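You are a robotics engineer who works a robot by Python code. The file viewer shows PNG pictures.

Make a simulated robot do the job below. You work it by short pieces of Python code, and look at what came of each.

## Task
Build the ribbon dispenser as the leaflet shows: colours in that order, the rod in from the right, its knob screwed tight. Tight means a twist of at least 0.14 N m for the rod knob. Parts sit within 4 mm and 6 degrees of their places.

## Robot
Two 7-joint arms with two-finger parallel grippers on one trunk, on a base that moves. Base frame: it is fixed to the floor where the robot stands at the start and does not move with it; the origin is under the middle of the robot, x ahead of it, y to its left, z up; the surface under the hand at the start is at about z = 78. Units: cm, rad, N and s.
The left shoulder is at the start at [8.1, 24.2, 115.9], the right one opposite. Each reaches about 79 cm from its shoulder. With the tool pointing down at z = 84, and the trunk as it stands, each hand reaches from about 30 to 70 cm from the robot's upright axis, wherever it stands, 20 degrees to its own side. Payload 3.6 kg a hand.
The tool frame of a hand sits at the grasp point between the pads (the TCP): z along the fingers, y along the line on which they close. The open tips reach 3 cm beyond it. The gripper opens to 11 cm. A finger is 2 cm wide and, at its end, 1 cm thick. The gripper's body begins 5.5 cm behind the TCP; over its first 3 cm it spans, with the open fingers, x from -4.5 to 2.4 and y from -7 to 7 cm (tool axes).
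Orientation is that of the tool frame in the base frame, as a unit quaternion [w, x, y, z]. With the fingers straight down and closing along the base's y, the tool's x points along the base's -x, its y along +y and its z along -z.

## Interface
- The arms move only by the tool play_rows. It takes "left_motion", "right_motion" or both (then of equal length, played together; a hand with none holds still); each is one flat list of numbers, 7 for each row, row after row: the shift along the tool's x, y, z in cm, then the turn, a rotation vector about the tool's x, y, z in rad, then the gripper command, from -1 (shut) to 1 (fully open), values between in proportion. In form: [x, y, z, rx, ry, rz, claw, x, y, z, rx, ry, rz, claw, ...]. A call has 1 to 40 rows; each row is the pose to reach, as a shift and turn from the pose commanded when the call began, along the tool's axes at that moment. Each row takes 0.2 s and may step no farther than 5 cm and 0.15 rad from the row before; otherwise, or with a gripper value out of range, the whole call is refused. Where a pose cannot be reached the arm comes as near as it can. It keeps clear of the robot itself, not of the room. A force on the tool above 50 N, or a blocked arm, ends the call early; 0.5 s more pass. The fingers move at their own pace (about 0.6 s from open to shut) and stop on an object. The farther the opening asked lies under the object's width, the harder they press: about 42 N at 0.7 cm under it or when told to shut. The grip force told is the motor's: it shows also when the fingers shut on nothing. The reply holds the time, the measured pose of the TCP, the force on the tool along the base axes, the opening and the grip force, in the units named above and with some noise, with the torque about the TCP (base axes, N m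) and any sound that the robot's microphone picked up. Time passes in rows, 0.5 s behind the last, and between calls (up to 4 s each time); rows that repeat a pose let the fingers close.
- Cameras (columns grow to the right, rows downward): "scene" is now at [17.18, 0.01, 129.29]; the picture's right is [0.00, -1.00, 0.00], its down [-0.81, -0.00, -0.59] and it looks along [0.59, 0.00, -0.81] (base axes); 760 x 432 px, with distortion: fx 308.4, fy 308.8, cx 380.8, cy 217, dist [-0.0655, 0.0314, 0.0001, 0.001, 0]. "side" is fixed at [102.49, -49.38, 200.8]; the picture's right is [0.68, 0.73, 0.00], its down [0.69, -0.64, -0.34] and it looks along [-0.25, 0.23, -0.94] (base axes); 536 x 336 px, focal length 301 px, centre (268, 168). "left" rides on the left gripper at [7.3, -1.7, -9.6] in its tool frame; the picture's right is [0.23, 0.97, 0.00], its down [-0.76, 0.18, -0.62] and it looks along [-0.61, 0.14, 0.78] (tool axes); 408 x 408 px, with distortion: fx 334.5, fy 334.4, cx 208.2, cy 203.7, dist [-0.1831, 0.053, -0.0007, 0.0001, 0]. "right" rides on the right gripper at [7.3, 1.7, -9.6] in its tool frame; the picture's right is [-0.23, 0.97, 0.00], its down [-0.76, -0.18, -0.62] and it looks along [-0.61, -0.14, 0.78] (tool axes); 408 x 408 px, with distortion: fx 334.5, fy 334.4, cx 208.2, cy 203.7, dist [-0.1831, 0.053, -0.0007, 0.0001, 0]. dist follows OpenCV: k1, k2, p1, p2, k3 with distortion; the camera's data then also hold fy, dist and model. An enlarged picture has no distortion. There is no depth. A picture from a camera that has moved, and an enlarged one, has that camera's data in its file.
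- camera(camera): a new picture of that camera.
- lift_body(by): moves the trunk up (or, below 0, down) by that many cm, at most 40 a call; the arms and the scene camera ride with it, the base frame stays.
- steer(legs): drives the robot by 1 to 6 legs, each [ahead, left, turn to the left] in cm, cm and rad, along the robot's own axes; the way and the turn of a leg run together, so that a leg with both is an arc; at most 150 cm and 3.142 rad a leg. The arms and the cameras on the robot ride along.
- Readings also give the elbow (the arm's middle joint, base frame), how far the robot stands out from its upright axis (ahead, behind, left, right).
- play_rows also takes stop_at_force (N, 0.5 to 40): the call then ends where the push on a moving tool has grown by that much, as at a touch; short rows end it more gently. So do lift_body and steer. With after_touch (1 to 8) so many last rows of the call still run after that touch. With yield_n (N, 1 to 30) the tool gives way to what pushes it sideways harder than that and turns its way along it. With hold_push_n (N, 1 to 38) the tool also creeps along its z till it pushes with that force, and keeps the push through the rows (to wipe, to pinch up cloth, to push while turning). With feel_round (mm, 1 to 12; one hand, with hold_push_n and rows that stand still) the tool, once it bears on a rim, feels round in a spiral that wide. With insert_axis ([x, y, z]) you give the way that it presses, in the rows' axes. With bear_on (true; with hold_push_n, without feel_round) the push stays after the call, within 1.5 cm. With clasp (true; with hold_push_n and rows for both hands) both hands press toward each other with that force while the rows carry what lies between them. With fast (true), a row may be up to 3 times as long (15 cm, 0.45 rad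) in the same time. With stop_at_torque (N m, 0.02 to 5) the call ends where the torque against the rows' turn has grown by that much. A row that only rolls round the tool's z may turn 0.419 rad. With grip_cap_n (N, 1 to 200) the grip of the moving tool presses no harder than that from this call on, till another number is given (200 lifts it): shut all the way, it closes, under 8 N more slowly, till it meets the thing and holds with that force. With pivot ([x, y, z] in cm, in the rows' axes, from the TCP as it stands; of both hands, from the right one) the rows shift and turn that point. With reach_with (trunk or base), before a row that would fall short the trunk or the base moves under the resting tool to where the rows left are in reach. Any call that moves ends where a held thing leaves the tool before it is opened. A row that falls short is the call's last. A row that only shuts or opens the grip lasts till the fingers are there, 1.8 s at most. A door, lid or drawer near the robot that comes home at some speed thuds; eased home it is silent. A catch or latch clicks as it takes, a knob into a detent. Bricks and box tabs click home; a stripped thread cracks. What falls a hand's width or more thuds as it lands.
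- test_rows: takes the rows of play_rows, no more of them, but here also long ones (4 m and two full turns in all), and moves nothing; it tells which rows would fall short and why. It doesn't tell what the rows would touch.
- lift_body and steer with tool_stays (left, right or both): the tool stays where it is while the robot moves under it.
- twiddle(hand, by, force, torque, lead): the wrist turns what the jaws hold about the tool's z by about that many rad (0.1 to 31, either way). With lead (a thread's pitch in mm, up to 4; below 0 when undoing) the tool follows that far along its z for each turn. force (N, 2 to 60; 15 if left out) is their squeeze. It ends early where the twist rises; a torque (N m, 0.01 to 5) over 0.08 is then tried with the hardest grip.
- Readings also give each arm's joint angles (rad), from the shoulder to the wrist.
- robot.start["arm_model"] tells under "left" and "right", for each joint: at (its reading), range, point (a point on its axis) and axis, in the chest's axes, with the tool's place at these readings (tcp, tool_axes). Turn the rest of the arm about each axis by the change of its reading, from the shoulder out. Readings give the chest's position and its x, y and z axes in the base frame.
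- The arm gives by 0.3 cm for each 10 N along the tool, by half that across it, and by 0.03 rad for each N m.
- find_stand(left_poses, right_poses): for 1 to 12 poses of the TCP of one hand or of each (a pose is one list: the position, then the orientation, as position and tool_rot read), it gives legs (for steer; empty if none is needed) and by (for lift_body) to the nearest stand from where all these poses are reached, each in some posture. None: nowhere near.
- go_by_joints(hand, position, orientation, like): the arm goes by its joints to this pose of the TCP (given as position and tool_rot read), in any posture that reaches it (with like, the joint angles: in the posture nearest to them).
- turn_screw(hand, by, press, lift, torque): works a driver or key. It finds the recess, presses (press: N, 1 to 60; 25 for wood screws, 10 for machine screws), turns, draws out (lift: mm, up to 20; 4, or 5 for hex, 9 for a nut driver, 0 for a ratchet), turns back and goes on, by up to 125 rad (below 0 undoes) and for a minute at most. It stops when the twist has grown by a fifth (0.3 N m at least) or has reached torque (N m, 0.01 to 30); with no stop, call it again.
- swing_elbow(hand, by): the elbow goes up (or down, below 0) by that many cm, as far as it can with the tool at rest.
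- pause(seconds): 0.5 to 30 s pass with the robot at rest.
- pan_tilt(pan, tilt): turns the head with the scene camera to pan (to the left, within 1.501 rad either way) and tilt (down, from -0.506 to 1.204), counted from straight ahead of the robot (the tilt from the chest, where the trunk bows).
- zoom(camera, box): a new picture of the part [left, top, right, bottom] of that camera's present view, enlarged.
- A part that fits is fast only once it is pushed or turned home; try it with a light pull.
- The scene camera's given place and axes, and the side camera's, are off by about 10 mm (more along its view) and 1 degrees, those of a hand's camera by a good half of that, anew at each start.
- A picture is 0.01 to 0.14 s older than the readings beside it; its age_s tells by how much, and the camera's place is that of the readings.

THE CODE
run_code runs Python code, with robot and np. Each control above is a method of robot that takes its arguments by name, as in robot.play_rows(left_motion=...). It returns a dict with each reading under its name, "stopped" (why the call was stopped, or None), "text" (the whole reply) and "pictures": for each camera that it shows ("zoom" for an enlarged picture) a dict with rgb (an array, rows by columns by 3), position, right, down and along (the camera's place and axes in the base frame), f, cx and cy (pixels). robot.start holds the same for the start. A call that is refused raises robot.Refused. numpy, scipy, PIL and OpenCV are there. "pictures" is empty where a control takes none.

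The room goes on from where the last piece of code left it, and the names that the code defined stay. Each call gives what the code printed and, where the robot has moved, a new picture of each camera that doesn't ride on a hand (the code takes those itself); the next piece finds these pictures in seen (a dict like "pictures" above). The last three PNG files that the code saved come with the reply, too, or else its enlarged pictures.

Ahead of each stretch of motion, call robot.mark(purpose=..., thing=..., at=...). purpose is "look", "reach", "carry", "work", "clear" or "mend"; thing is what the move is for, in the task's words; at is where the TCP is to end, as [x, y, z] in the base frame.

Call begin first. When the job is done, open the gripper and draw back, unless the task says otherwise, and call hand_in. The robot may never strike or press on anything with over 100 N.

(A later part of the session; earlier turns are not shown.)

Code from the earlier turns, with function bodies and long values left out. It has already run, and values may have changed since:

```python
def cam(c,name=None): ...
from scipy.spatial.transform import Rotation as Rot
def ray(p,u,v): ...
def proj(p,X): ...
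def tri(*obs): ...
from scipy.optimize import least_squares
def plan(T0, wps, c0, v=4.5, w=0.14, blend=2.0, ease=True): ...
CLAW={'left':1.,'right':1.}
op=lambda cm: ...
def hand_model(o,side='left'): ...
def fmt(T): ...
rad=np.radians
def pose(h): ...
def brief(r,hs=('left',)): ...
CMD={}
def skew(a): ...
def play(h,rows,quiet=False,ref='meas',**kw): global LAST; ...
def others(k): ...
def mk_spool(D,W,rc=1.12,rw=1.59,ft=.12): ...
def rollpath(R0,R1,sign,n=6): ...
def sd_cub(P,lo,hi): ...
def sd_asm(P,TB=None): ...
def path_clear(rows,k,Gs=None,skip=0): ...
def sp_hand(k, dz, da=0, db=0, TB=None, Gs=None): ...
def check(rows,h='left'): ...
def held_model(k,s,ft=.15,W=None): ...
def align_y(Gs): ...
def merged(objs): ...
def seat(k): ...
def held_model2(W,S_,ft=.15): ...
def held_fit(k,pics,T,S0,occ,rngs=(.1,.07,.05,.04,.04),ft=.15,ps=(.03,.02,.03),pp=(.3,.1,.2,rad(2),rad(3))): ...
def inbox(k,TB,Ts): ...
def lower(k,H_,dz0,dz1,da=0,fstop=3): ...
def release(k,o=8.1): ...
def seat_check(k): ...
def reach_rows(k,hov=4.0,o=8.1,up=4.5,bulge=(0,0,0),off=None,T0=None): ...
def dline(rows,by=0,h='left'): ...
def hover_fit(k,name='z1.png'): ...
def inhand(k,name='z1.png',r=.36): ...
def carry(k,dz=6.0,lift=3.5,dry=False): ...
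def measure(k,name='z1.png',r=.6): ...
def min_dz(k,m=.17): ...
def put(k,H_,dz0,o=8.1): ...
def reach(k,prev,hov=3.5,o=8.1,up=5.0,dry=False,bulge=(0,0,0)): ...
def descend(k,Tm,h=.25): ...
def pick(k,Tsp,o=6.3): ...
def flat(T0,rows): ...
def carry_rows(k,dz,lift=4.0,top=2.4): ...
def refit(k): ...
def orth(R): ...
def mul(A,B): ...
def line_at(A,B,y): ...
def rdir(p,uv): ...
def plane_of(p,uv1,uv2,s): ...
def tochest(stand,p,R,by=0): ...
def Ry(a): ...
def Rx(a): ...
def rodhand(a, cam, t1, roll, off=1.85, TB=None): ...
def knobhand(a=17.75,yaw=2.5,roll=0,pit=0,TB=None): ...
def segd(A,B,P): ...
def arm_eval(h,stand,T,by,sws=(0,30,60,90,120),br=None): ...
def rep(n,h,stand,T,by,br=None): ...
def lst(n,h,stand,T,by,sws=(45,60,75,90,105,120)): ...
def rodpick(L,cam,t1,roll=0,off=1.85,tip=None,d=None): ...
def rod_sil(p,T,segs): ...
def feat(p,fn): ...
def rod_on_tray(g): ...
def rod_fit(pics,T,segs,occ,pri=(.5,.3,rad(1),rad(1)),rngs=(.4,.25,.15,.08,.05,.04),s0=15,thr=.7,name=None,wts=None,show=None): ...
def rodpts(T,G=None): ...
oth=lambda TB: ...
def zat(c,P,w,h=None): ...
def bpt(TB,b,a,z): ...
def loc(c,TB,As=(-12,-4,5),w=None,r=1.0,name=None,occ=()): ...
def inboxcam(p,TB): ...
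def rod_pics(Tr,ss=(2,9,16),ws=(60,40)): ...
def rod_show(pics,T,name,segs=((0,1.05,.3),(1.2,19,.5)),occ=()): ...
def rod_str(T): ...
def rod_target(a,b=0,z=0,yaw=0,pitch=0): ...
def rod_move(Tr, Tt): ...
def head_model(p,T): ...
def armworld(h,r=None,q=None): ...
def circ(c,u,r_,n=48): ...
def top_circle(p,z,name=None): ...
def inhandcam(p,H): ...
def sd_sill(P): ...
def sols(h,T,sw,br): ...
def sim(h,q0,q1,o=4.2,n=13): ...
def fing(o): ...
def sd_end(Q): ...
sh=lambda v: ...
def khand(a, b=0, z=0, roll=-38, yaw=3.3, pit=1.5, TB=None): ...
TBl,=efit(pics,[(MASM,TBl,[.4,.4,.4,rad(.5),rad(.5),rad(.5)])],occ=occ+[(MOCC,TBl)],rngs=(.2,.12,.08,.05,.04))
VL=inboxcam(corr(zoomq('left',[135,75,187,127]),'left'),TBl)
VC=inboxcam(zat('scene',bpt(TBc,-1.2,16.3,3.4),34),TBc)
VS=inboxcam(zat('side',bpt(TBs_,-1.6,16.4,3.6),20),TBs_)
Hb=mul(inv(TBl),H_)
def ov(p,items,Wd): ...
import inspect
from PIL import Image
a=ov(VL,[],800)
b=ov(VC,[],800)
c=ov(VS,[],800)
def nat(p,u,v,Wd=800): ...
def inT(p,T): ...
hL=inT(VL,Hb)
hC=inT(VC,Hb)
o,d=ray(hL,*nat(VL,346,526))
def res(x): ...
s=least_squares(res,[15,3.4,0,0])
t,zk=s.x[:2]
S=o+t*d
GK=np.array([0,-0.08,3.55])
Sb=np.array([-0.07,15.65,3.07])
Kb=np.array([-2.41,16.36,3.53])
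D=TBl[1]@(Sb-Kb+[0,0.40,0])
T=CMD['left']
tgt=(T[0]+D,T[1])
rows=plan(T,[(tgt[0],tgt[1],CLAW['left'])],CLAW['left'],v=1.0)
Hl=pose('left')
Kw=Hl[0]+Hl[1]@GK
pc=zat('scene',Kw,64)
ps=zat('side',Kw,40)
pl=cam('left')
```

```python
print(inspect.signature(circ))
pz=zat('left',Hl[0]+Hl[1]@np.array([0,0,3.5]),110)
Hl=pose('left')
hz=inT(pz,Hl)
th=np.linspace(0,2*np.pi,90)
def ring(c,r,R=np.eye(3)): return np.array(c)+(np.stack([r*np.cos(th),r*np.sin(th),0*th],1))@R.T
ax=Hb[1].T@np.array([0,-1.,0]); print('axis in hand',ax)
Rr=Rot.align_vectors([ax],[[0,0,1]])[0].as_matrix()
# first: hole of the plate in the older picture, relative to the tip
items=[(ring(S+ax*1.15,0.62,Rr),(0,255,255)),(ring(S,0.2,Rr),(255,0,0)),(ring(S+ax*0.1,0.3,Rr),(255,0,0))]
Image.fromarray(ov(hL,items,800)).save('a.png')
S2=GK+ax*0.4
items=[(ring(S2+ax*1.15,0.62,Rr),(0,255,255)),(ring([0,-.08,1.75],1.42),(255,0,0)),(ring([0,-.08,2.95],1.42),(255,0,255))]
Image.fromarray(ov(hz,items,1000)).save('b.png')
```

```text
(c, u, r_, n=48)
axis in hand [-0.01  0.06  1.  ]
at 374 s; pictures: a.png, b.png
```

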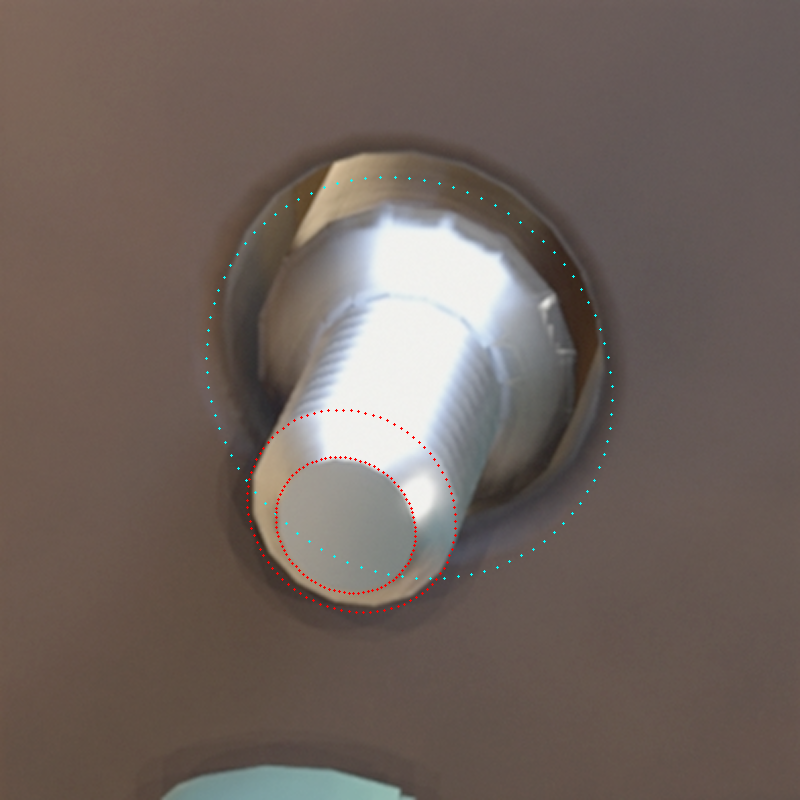

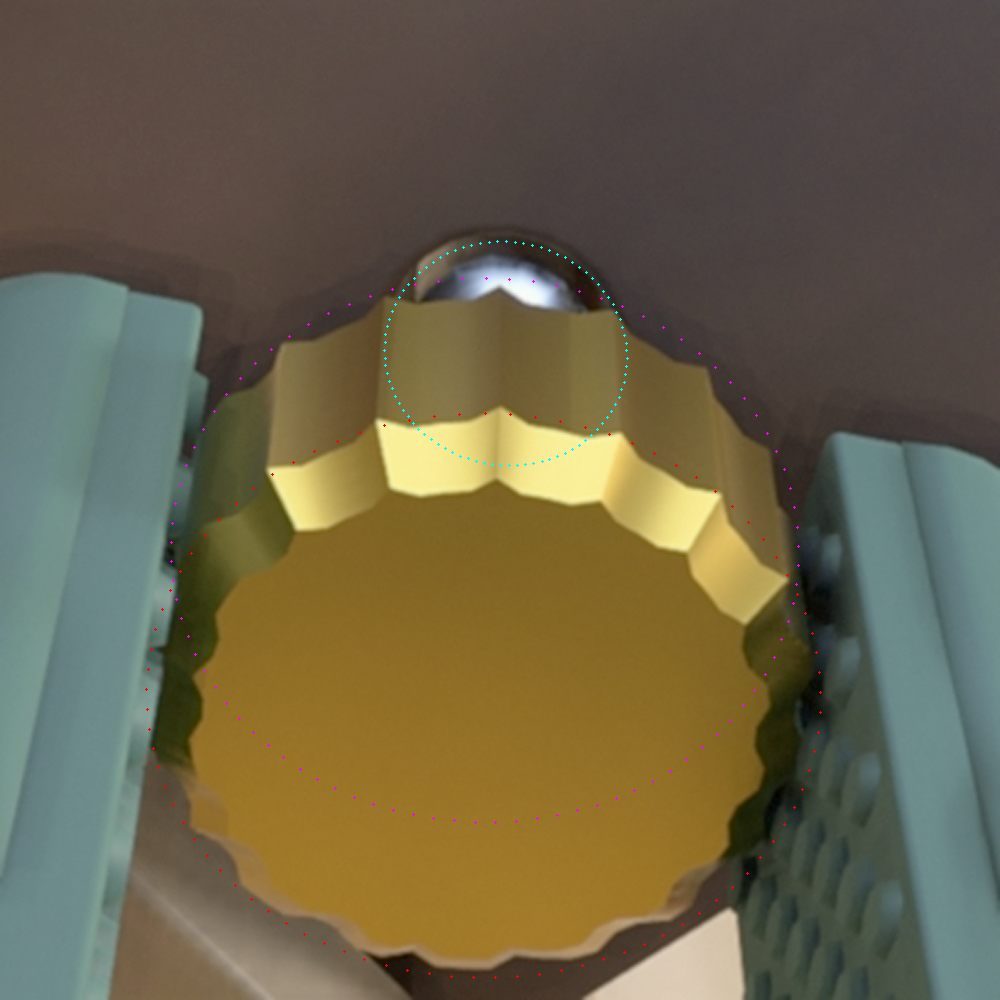

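```python
AX=TBl[1]@np.array([0,-1.,0]); print(AX)
T=CMD['left']; P0=T[0].copy()
rows=[(T[0]+AX*s,T[1],CLAW['left']) for s in (0.2,0.35,0.45,0.55,0.65,0.75,0.85,0.95)]
robot.mark(purpose='work',thing='rod knob',at=[float(x) for x in T[0]+AX*.6])
r=play('left',rows,ref='cmd',stop_at_force=3); brief(r,('right',))
Hl=pose('left'); print(fmt(Hl),fmt(CMD['left']),'went',(Hl[0]-P0)@AX,(CMD['left'][0]-P0)@AX)
Kw=Hl[0]+Hl[1]@GK
pc=zat('scene',Kw,64)
Image.fromarray(ov(pc,[],1400)).save('a.png')
```

```text
[ 0.06 -1.   -0.  ]
left t 375.9 p [84.9  -1.59 84.16] F [1.0, 0.0, 0.2] T [0.0, 0.0, 0.0] open 2.74 g 17.0 elb [62.16, 20.29, 105.02] q [ 1.37  0.91 -2.11  0.92 -2.04 -1.52  1.83]
right t 375.9 p [ 86.27 -35.96  85.29] F [-0.5, -0.3, 0.3] T [-0.01, -0.01, -0.03] open 2.66 g 25.2 elb [48.95, -47.78, 110.76] q [ 1.7  -0.04 -2.13  0.96  1.11 -0.63 -0.2 ]
[84.92 -1.57 84.28] rot [ 87.6  -36.81  45.51] [84.91 -1.59 84.23] rot [ 87.61 -36.74  45.47] went 0.9177158651098772 0.9412067983397513
at 376 s; pictures: scene, side, a.png
```

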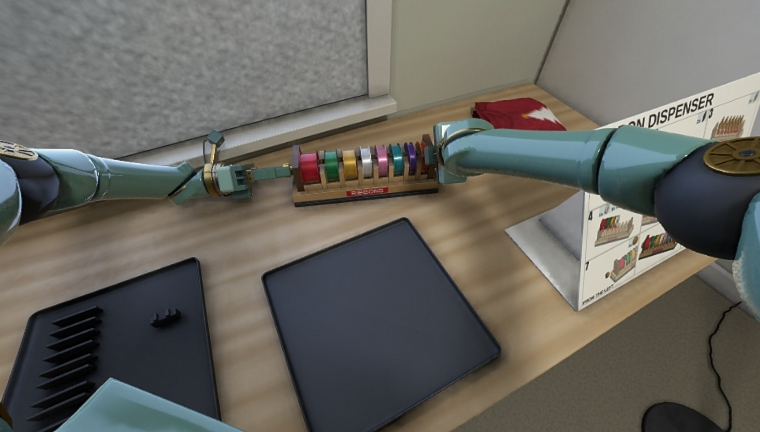

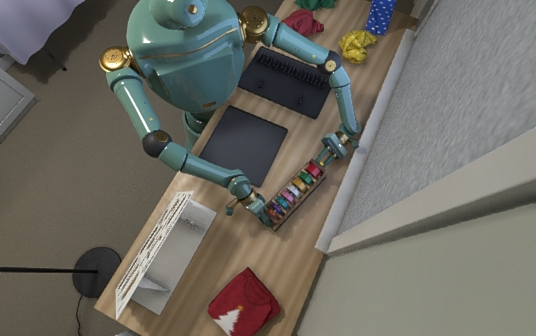

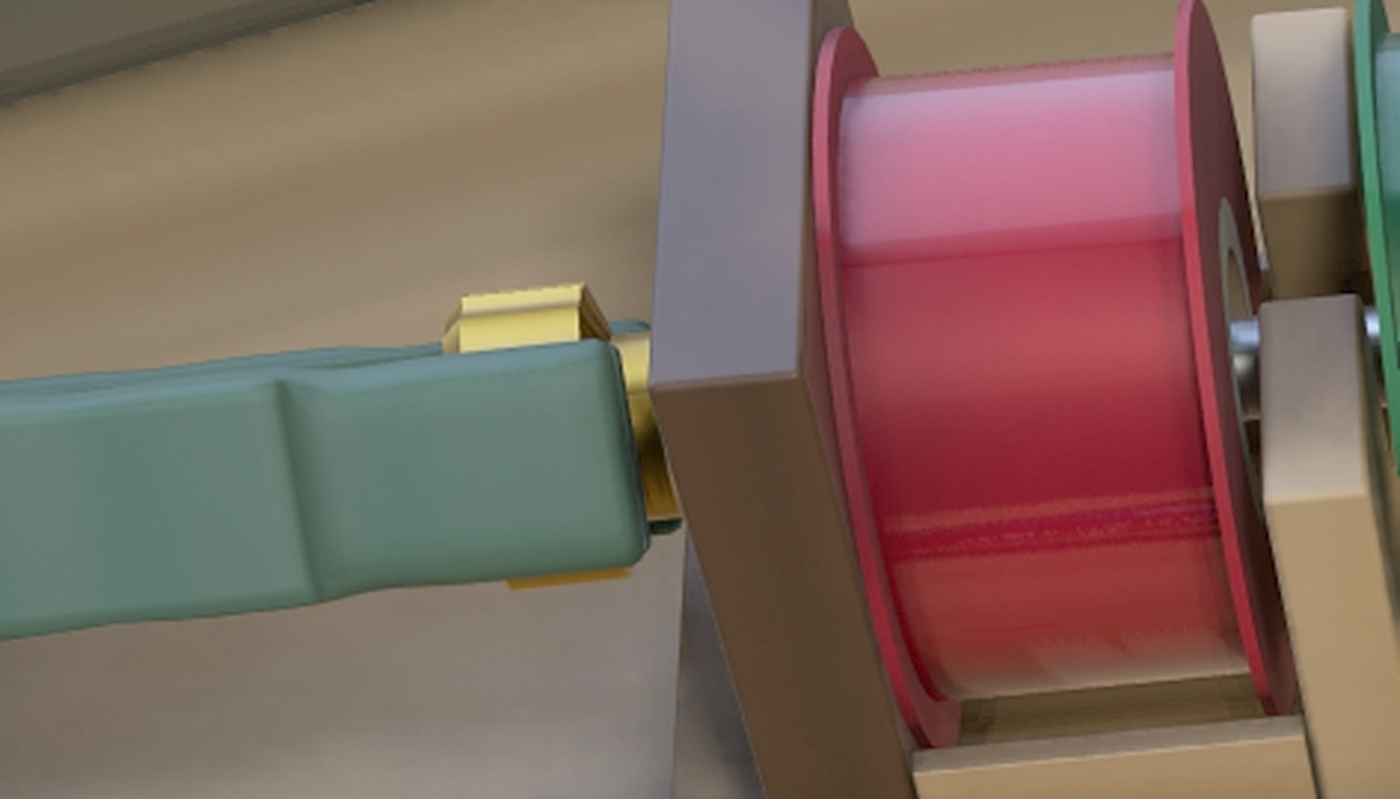

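```python
T=CMD['left']
rows=[(T[0]+AX*s,T[1],CLAW['left']) for s in (0.08,0.16,0.24,0.32,0.40,0.48,0.56,0.64,0.72,0.8)]
r=play('left',rows,ref='cmd',stop_at_force=3); brief(r,('right',))
Hl=pose('left'); print(fmt(Hl),fmt(CMD['left']),'went',(Hl[0]-P0)@AX,(CMD['left'][0]-P0)@AX)
Kw=Hl[0]+Hl[1]@GK
pc=zat('scene',Kw,64)
Image.fromarray(ov(pc,[],1400)).save('a.png')
pl=cam('left'); Image.fromarray(ov(pl,[],816)).save('c.png')
```

```text
left t 377.7 p [84.94 -1.83 84.29] F [0.6, 0.7, -1.5] T [-0.08, -0.02, -0.12] open 2.76 g 17.2 elb [62.42, 20.2, 104.94] q [ 1.37  0.91 -2.11  0.92 -2.04 -1.52  1.83]
  >> ["stopped in row 6 (left hand): the force on the tool changed by as much as was asked; the commanded pose now lies on the row's line, as far along as the tool got"]
right t 377.7 p [ 86.25 -36.15  85.25] F [-0.3, -0.2, 0.7] T [0.08, -0.01, 0.08] open 2.66 g 25.7 elb [48.97, -47.6, 110.84] q [ 1.7  -0.03 -2.13  0.96  1.11 -0.62 -0.2 ]
  >> ["stopped in row 6 (left hand): the force on the tool changed by as much as was asked; the commanded pose now lies on the row's line, as far along as the tool got"]
[84.89 -1.91 84.28] rot [ 87.47 -36.83  45.36] [84.89 -1.91 84.28] rot [ 87.55 -36.78  45.42] went 1.2595349356604189 1.2598780790006325
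at 378 s; pictures: scene, side, a.png, c.png
```

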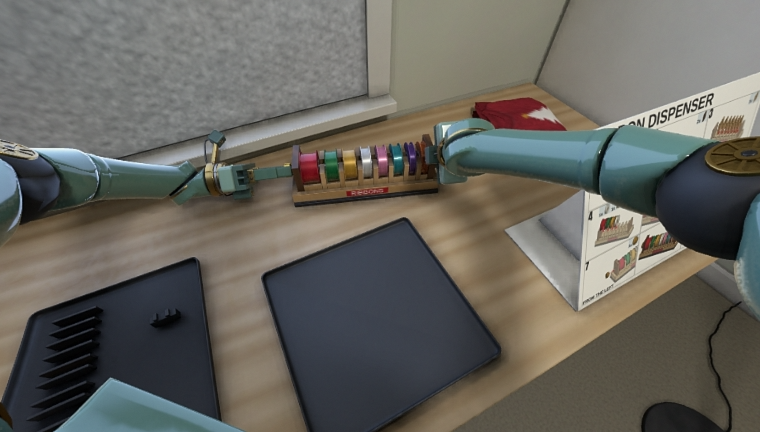

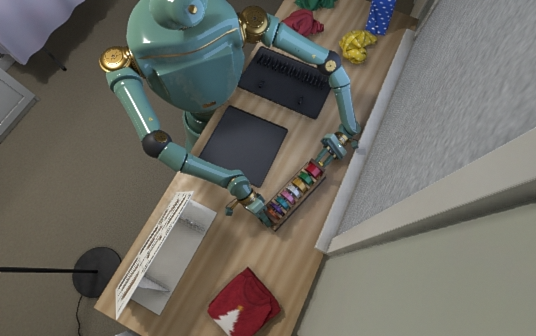

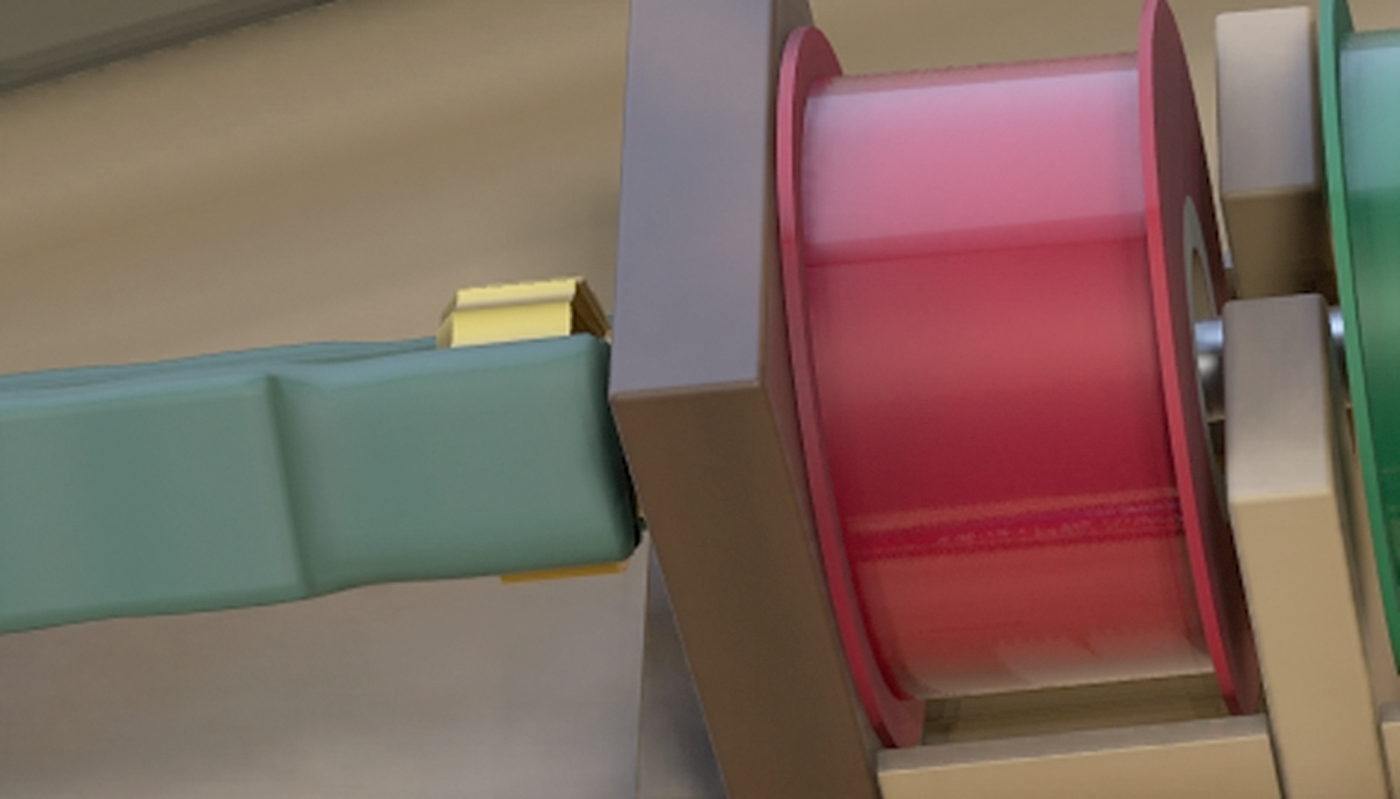

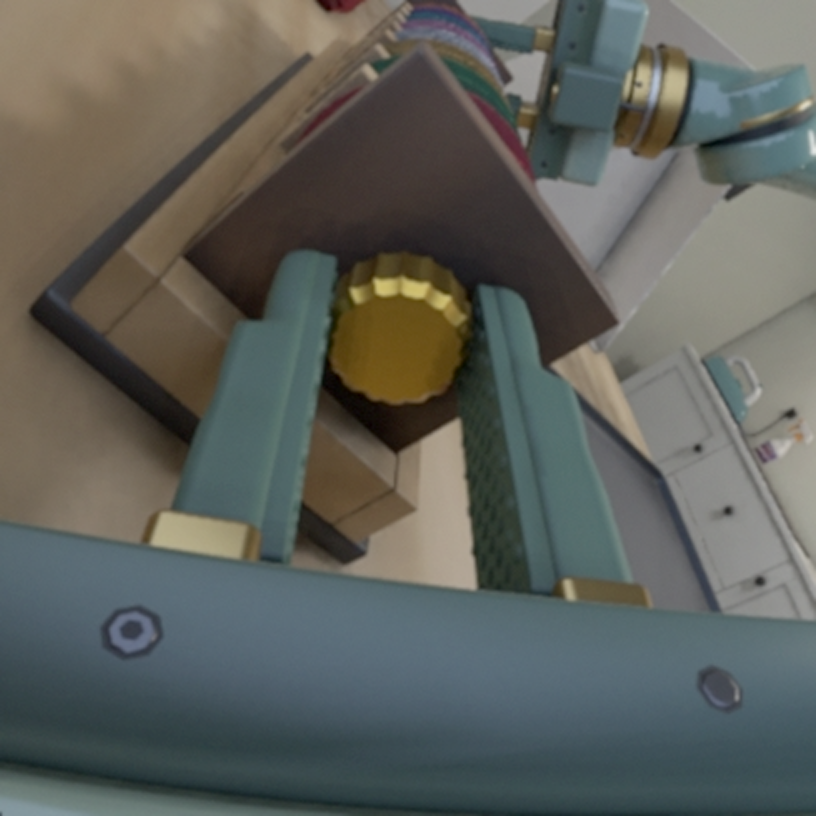

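```python
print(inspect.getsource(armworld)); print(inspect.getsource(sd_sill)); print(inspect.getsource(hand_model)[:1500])
Hr=pose('right'); print(fmt(Hr),fmt(CMD['right']))
W=Hl[0]-Hl[1][:,2]*24
ps=zat('side',W,80); pc=zat('scene',W,110)
Image.fromarray(ov(ps,[],1100)).save('a.png'); Image.fromarray(ov(pc,[],1100)).save('b.png')
pr=cam('right'); Image.fromarray(ov(pr,[],816)).save('c.png')
```

```text
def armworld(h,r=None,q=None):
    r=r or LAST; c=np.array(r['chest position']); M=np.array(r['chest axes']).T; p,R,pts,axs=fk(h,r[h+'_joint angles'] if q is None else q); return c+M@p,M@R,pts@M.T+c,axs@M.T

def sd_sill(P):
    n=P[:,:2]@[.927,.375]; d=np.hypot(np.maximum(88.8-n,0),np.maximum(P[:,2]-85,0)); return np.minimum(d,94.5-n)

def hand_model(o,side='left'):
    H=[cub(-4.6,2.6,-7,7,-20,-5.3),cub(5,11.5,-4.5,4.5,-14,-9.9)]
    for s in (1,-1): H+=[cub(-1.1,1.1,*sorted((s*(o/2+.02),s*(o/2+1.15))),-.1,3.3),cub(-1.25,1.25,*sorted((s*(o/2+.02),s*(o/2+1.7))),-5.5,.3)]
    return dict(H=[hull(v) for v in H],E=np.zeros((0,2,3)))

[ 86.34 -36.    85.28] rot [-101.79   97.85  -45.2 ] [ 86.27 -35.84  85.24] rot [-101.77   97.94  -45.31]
at 378 s; pictures: a.png, b.png, c.png
```

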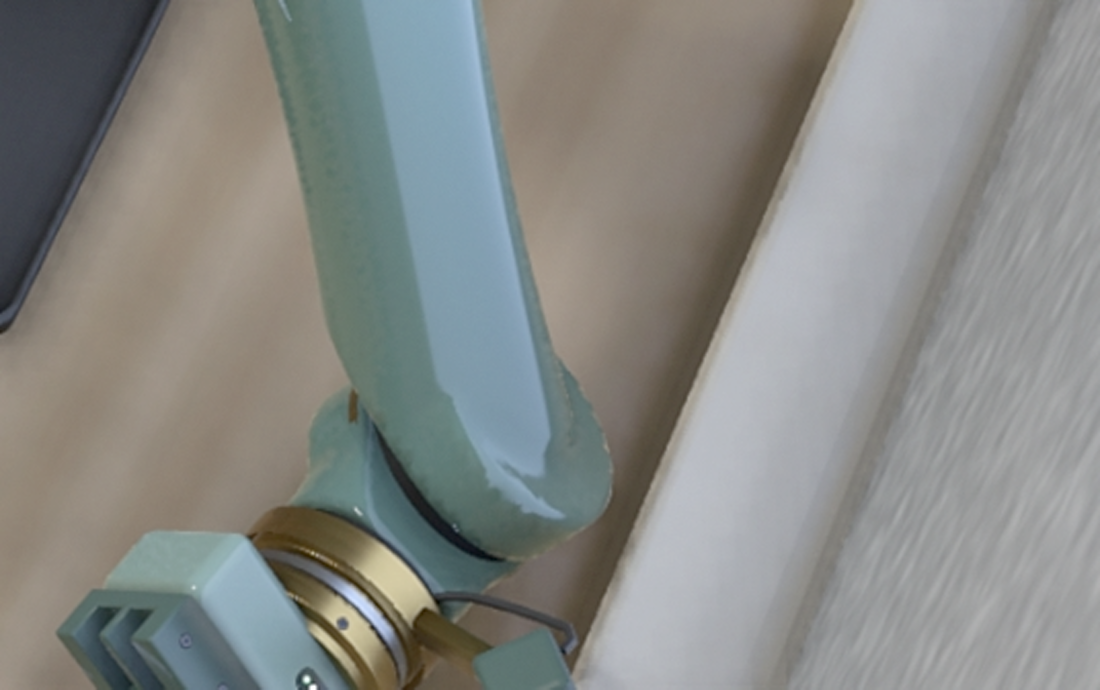

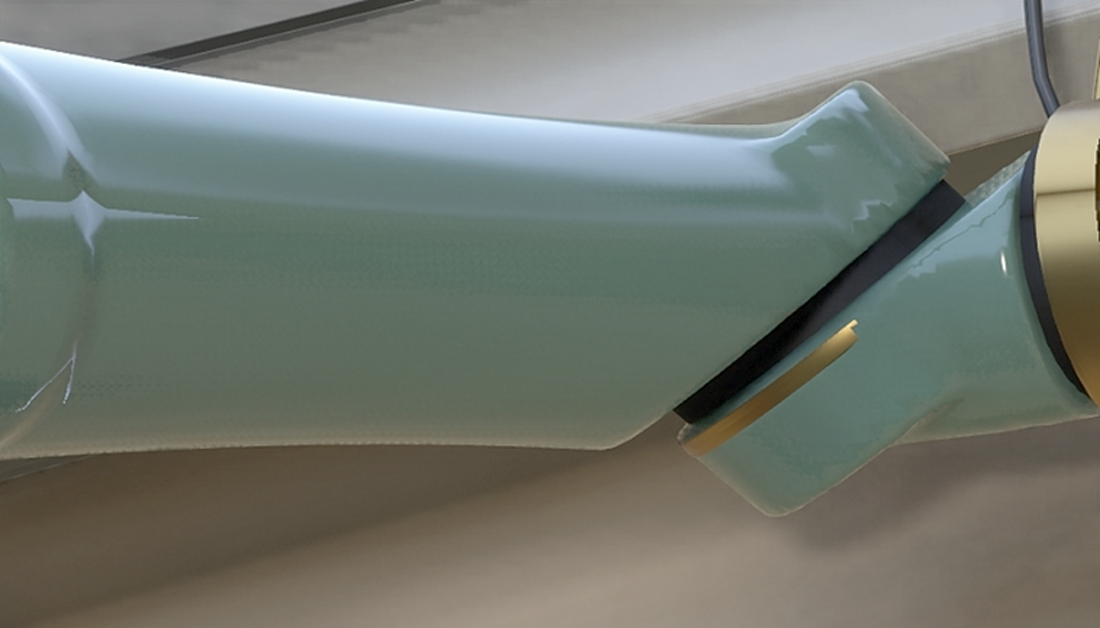

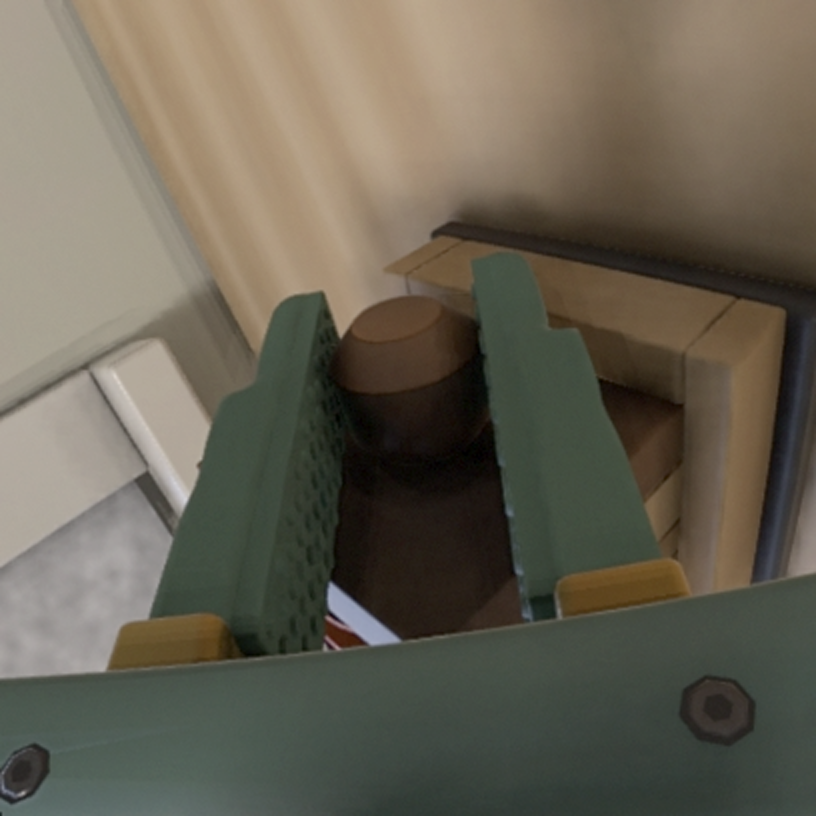

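```python
p,R,pts,axs=armworld('left'); print('roll now',np.degrees(np.arcsin(R[2,1])),np.degrees(np.arcsin(Hl[1][2,1])), 'pitch',np.degrees(np.arcsin(R[2,2])))
print([j['range'] for j in robot.start['arm_model']['left']['joints']] if 'joints' in robot.start['arm_model']['left'] else robot.start['arm_model']['left'].keys())
c=CLAW['left']
mot=[]
for k,f in enumerate((.15,.4,.65,.88,1.)): mot+=[0,0,0.05*min(1,(k+1)/2),0,0,rad(75)*f,c]
try: print(robot.test_rows(left_motion=mot)['text'])
except Exception as e: print('refused',e)
```

```text
roll now 37.67119324719673 37.72804711640972 pitch -1.5416457339736043
dict_keys(['at', 'range', 'point', 'axis', 'slides', 'tcp', 'tool_axes'])
every row is in reach
at 378 s; pictures: scene, side
```

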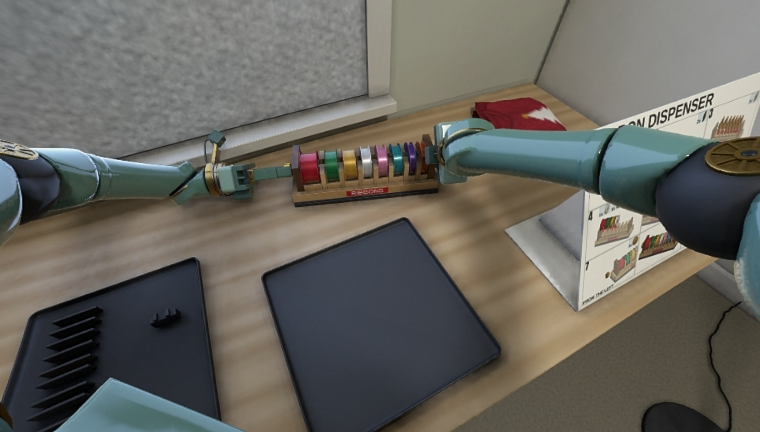

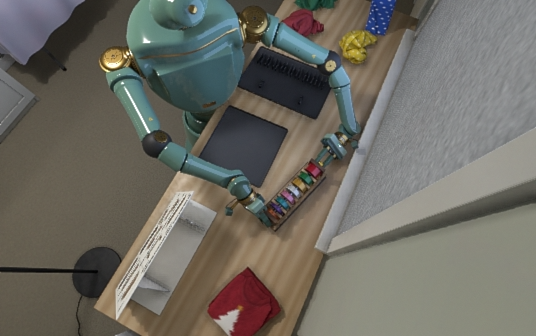

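```python
print(robot.start['arm_model']['left']['range'])
def rollnow(r): 
    p,R,pts,axs=armworld('left',r); return -np.degrees(np.arcsin(R[2,1]))
def st(r):
    F=np.array(r['left_ft_force']);Tq=np.array(r['left_torque']);Fr=np.array(r['right_ft_force']);Tr=np.array(r['right_torque'])
    print('t',r['time_s'],'roll %.1f'%rollnow(r),'p',r['left_position'],'F',F,'T',Tq,'Tax %.3f'%(Tq@AX),'op',r['left_opening'],'g',r['left_gripper_force'],'| R',r['right_position'],Fr,Tr,'q',np.round(r['left_joint angles'],2),r['stopped'] or '')
    ex=[l for l in r['text'].split('\n') if not l.startswith(('time_s','left_','right_','trunk','robot x','stands','chest','head pan','left joints','right joints','stopped'))]
    if ex: print('  >>',ex)
robot.mark(purpose='work',thing='rod knob',at=[84.9,-1.95,84.25])
try:
    r=robot.play_rows(left_motion=mot,stop_at_torque=0.15); LAST=r; st(r)
except robot.Refused as e: print('refused',e)
Hl=pose('left'); Kw=Hl[0]+Hl[1]@GK
pc=zat('scene',Kw,64)
Image.fromarray(ov(pc,[],1400)).save('a.png')
pl=cam('left'); Image.fromarray(ov(pl,[],816)).save('c.png')
```

```text
[[-1.15192, 2.96706], [-0.40143, 2.56563], [-2.56563, 2.56563], [0.03491, 2.51327], [-2.86234, 2.86234], [-2.86234, 2.86234], [-3.00197, 3.00197]]
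t 379.1 roll 37.1 p [85.15, -1.87, 84.25] F [1.3 0.4 1.9] T [-0.04  0.    0.06] Tax -0.002 op 2.73 g 17.1 | R [86.24, -36.15, 85.26] [-0.4 -0.3  0.5] [ 0.03 -0.03  0.02] q [ 1.3   0.93 -1.96  0.92 -2.16 -1.48  0.55]
at 379 s; pictures: scene, side, a.png, c.png
```

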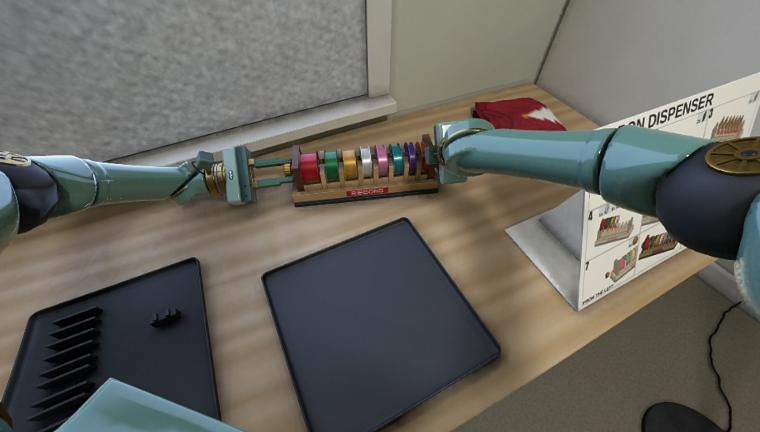

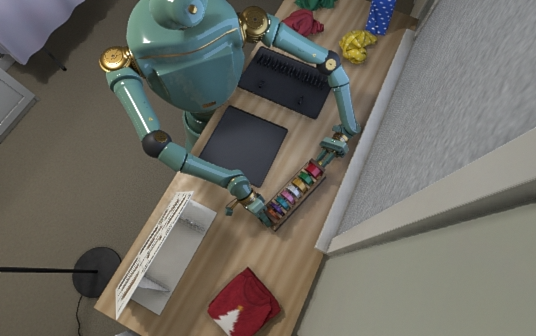

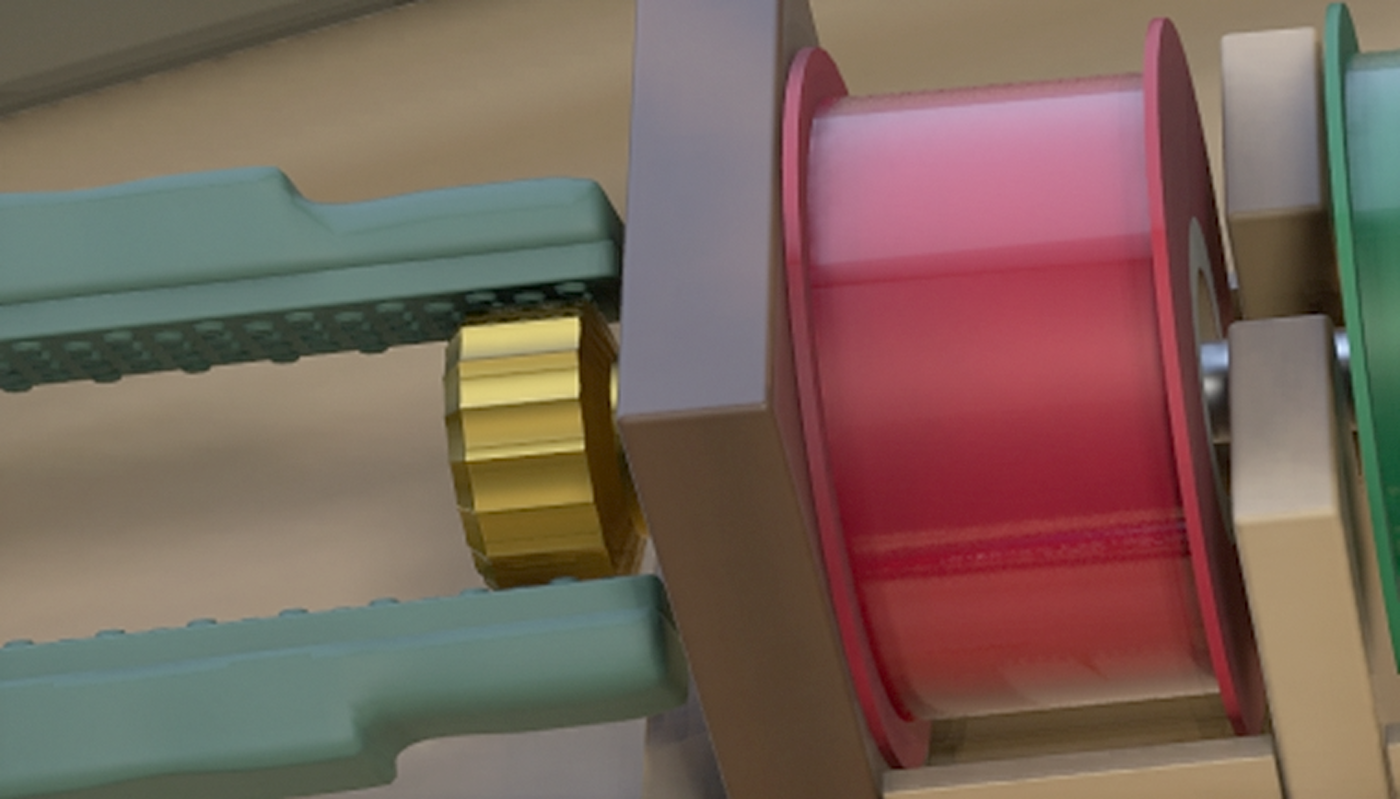

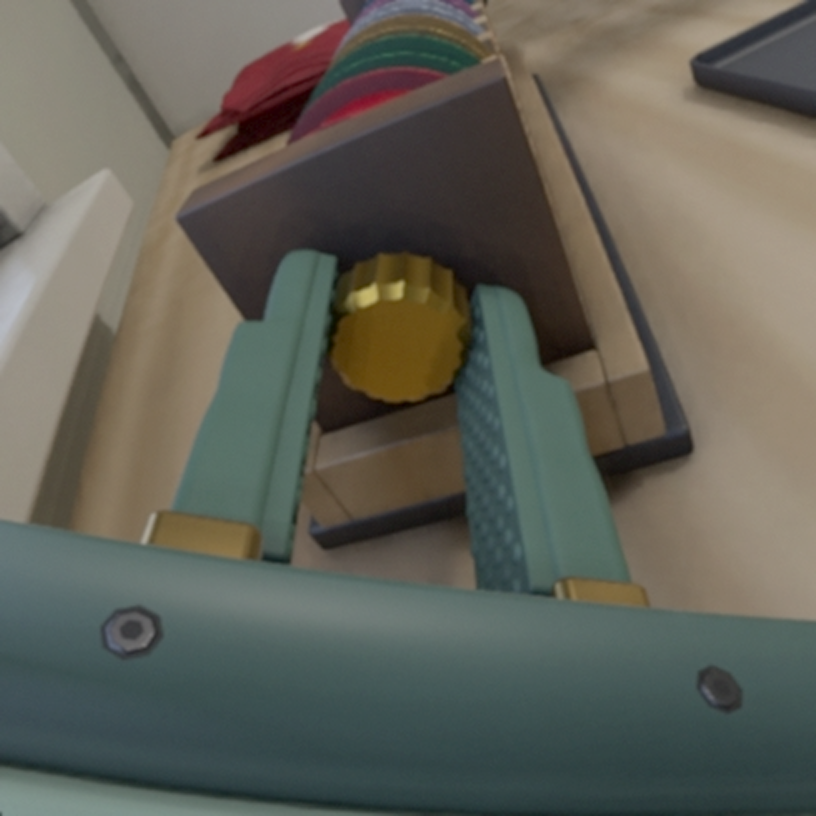

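```python
c=CLAW['left']
r=robot.play_rows(left_motion=[0,0,-.12,0,0,0,c, 0,0,-.22,0,0,0,c, 0,0,-.22,0,0,0,c, 0,0,-.22,0,0,0,c]); LAST=r; st(r)
pl=cam('left'); Image.fromarray(ov(pl,[],816)).save('c.png')
```

```text
t 379.9 roll 37.0 p [85.11, -1.84, 84.28] F [ 3.3 -1.9  1. ] T [ 0.   -0.01  0.07] Tax 0.010 op 2.73 g 16.4 | R [86.25, -36.13, 85.25] [0.2 0.8 0.8] [ 0.07 -0.01  0.05] q [ 1.3   0.93 -1.96  0.93 -2.16 -1.48  0.55]
at 380 s; pictures: scene, side, c.png
```

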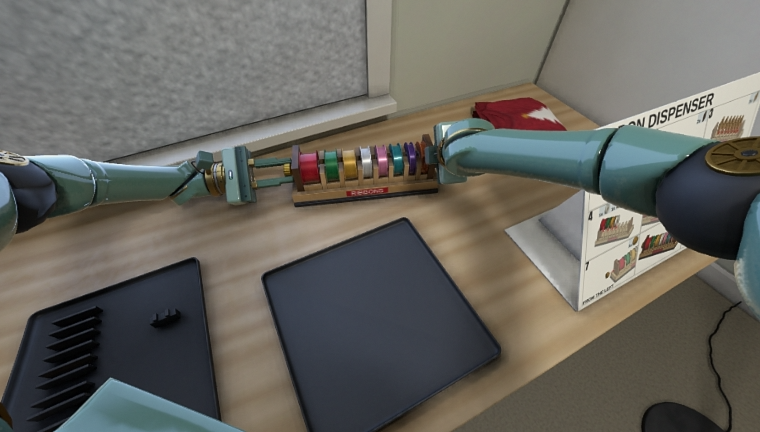

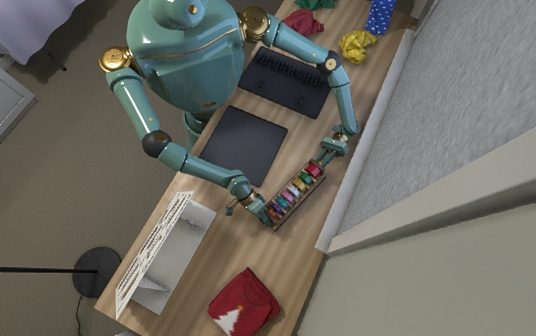

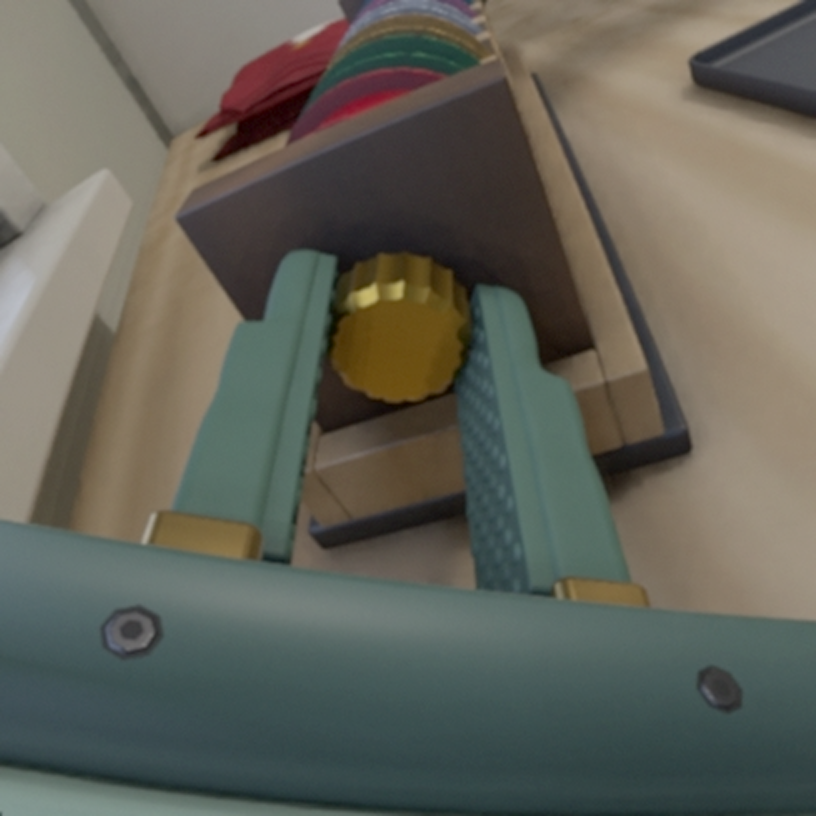

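```python
SW=rad(75); NST=1
FR=(.2,.5,.8,1.)
def back(cl,dz=0.,dxy=(0,0),amt=SW):
    global LAST
    o=op(3.45); mot=[0,0,0,0,0,0,o]
    for f in FR: mot+=[dxy[0]*f,dxy[1]*f,dz*f,0,0,-amt*f,o]
    mot+=[dxy[0],dxy[1],dz,0,0,-amt,cl]
    r=robot.play_rows(left_motion=mot); LAST=r; CLAW['left']=cl; return r
def fwd(tq=0.1,dz=0.02,amt=SW):
    global LAST,NST
    mot=[]
    for f in FR: mot+=[0,0,dz*f,0,0,amt*f,CLAW['left']]
    r=robot.play_rows(left_motion=mot,stop_at_torque=tq); LAST=r; NST+=1; return r
robot.mark(purpose='work',thing='rod knob',at=[85.0,-2.2,84.25])
r=back(op(2.65),dz=0.15); st(r)
pl=cam('left'); Image.fromarray(ov(pl,[],816)).save('b.png')
if 2.6<r['left_opening']<2.95 and not r['stopped']:
    r=fwd(); st(r)
Hl=pose('left'); Kw=Hl[0]+Hl[1]@GK
pc=zat('scene',Kw,64)
Image.fromarray(ov(pc,[],1400)).save('a.png')
pl=cam('left'); Image.fromarray(ov(pl,[],816)).save('c.png')
```

```text
t 382.9 roll -37.9 p [85.05, -1.88, 84.22] F [-0.4  0.3  1. ] T [ 0.02  0.02 -0.05] Tax -0.019 op 2.79 g 6.5 | R [86.25, -36.18, 85.26] [ 0.9 -0.7 -0.2] [ 0.   -0.03 -0.01] q [ 1.35  0.92 -2.07  0.92 -2.08 -1.51  1.84] 
t 384.1 roll 37.0 p [85.07, -1.76, 84.29] F [1.6 1.1 0.4] T [-0.02  0.    0.05] Tax -0.001 op 2.78 g 6.1 | R [86.25, -36.15, 85.26] [ 0.9 -0.1 -0.7] [ 0.04 -0.04  0.09] q [ 1.28  0.94 -1.91  0.92 -2.2  -1.47  0.56]
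at 384 s; pictures: scene, side, b.png, a.png, c.png
```

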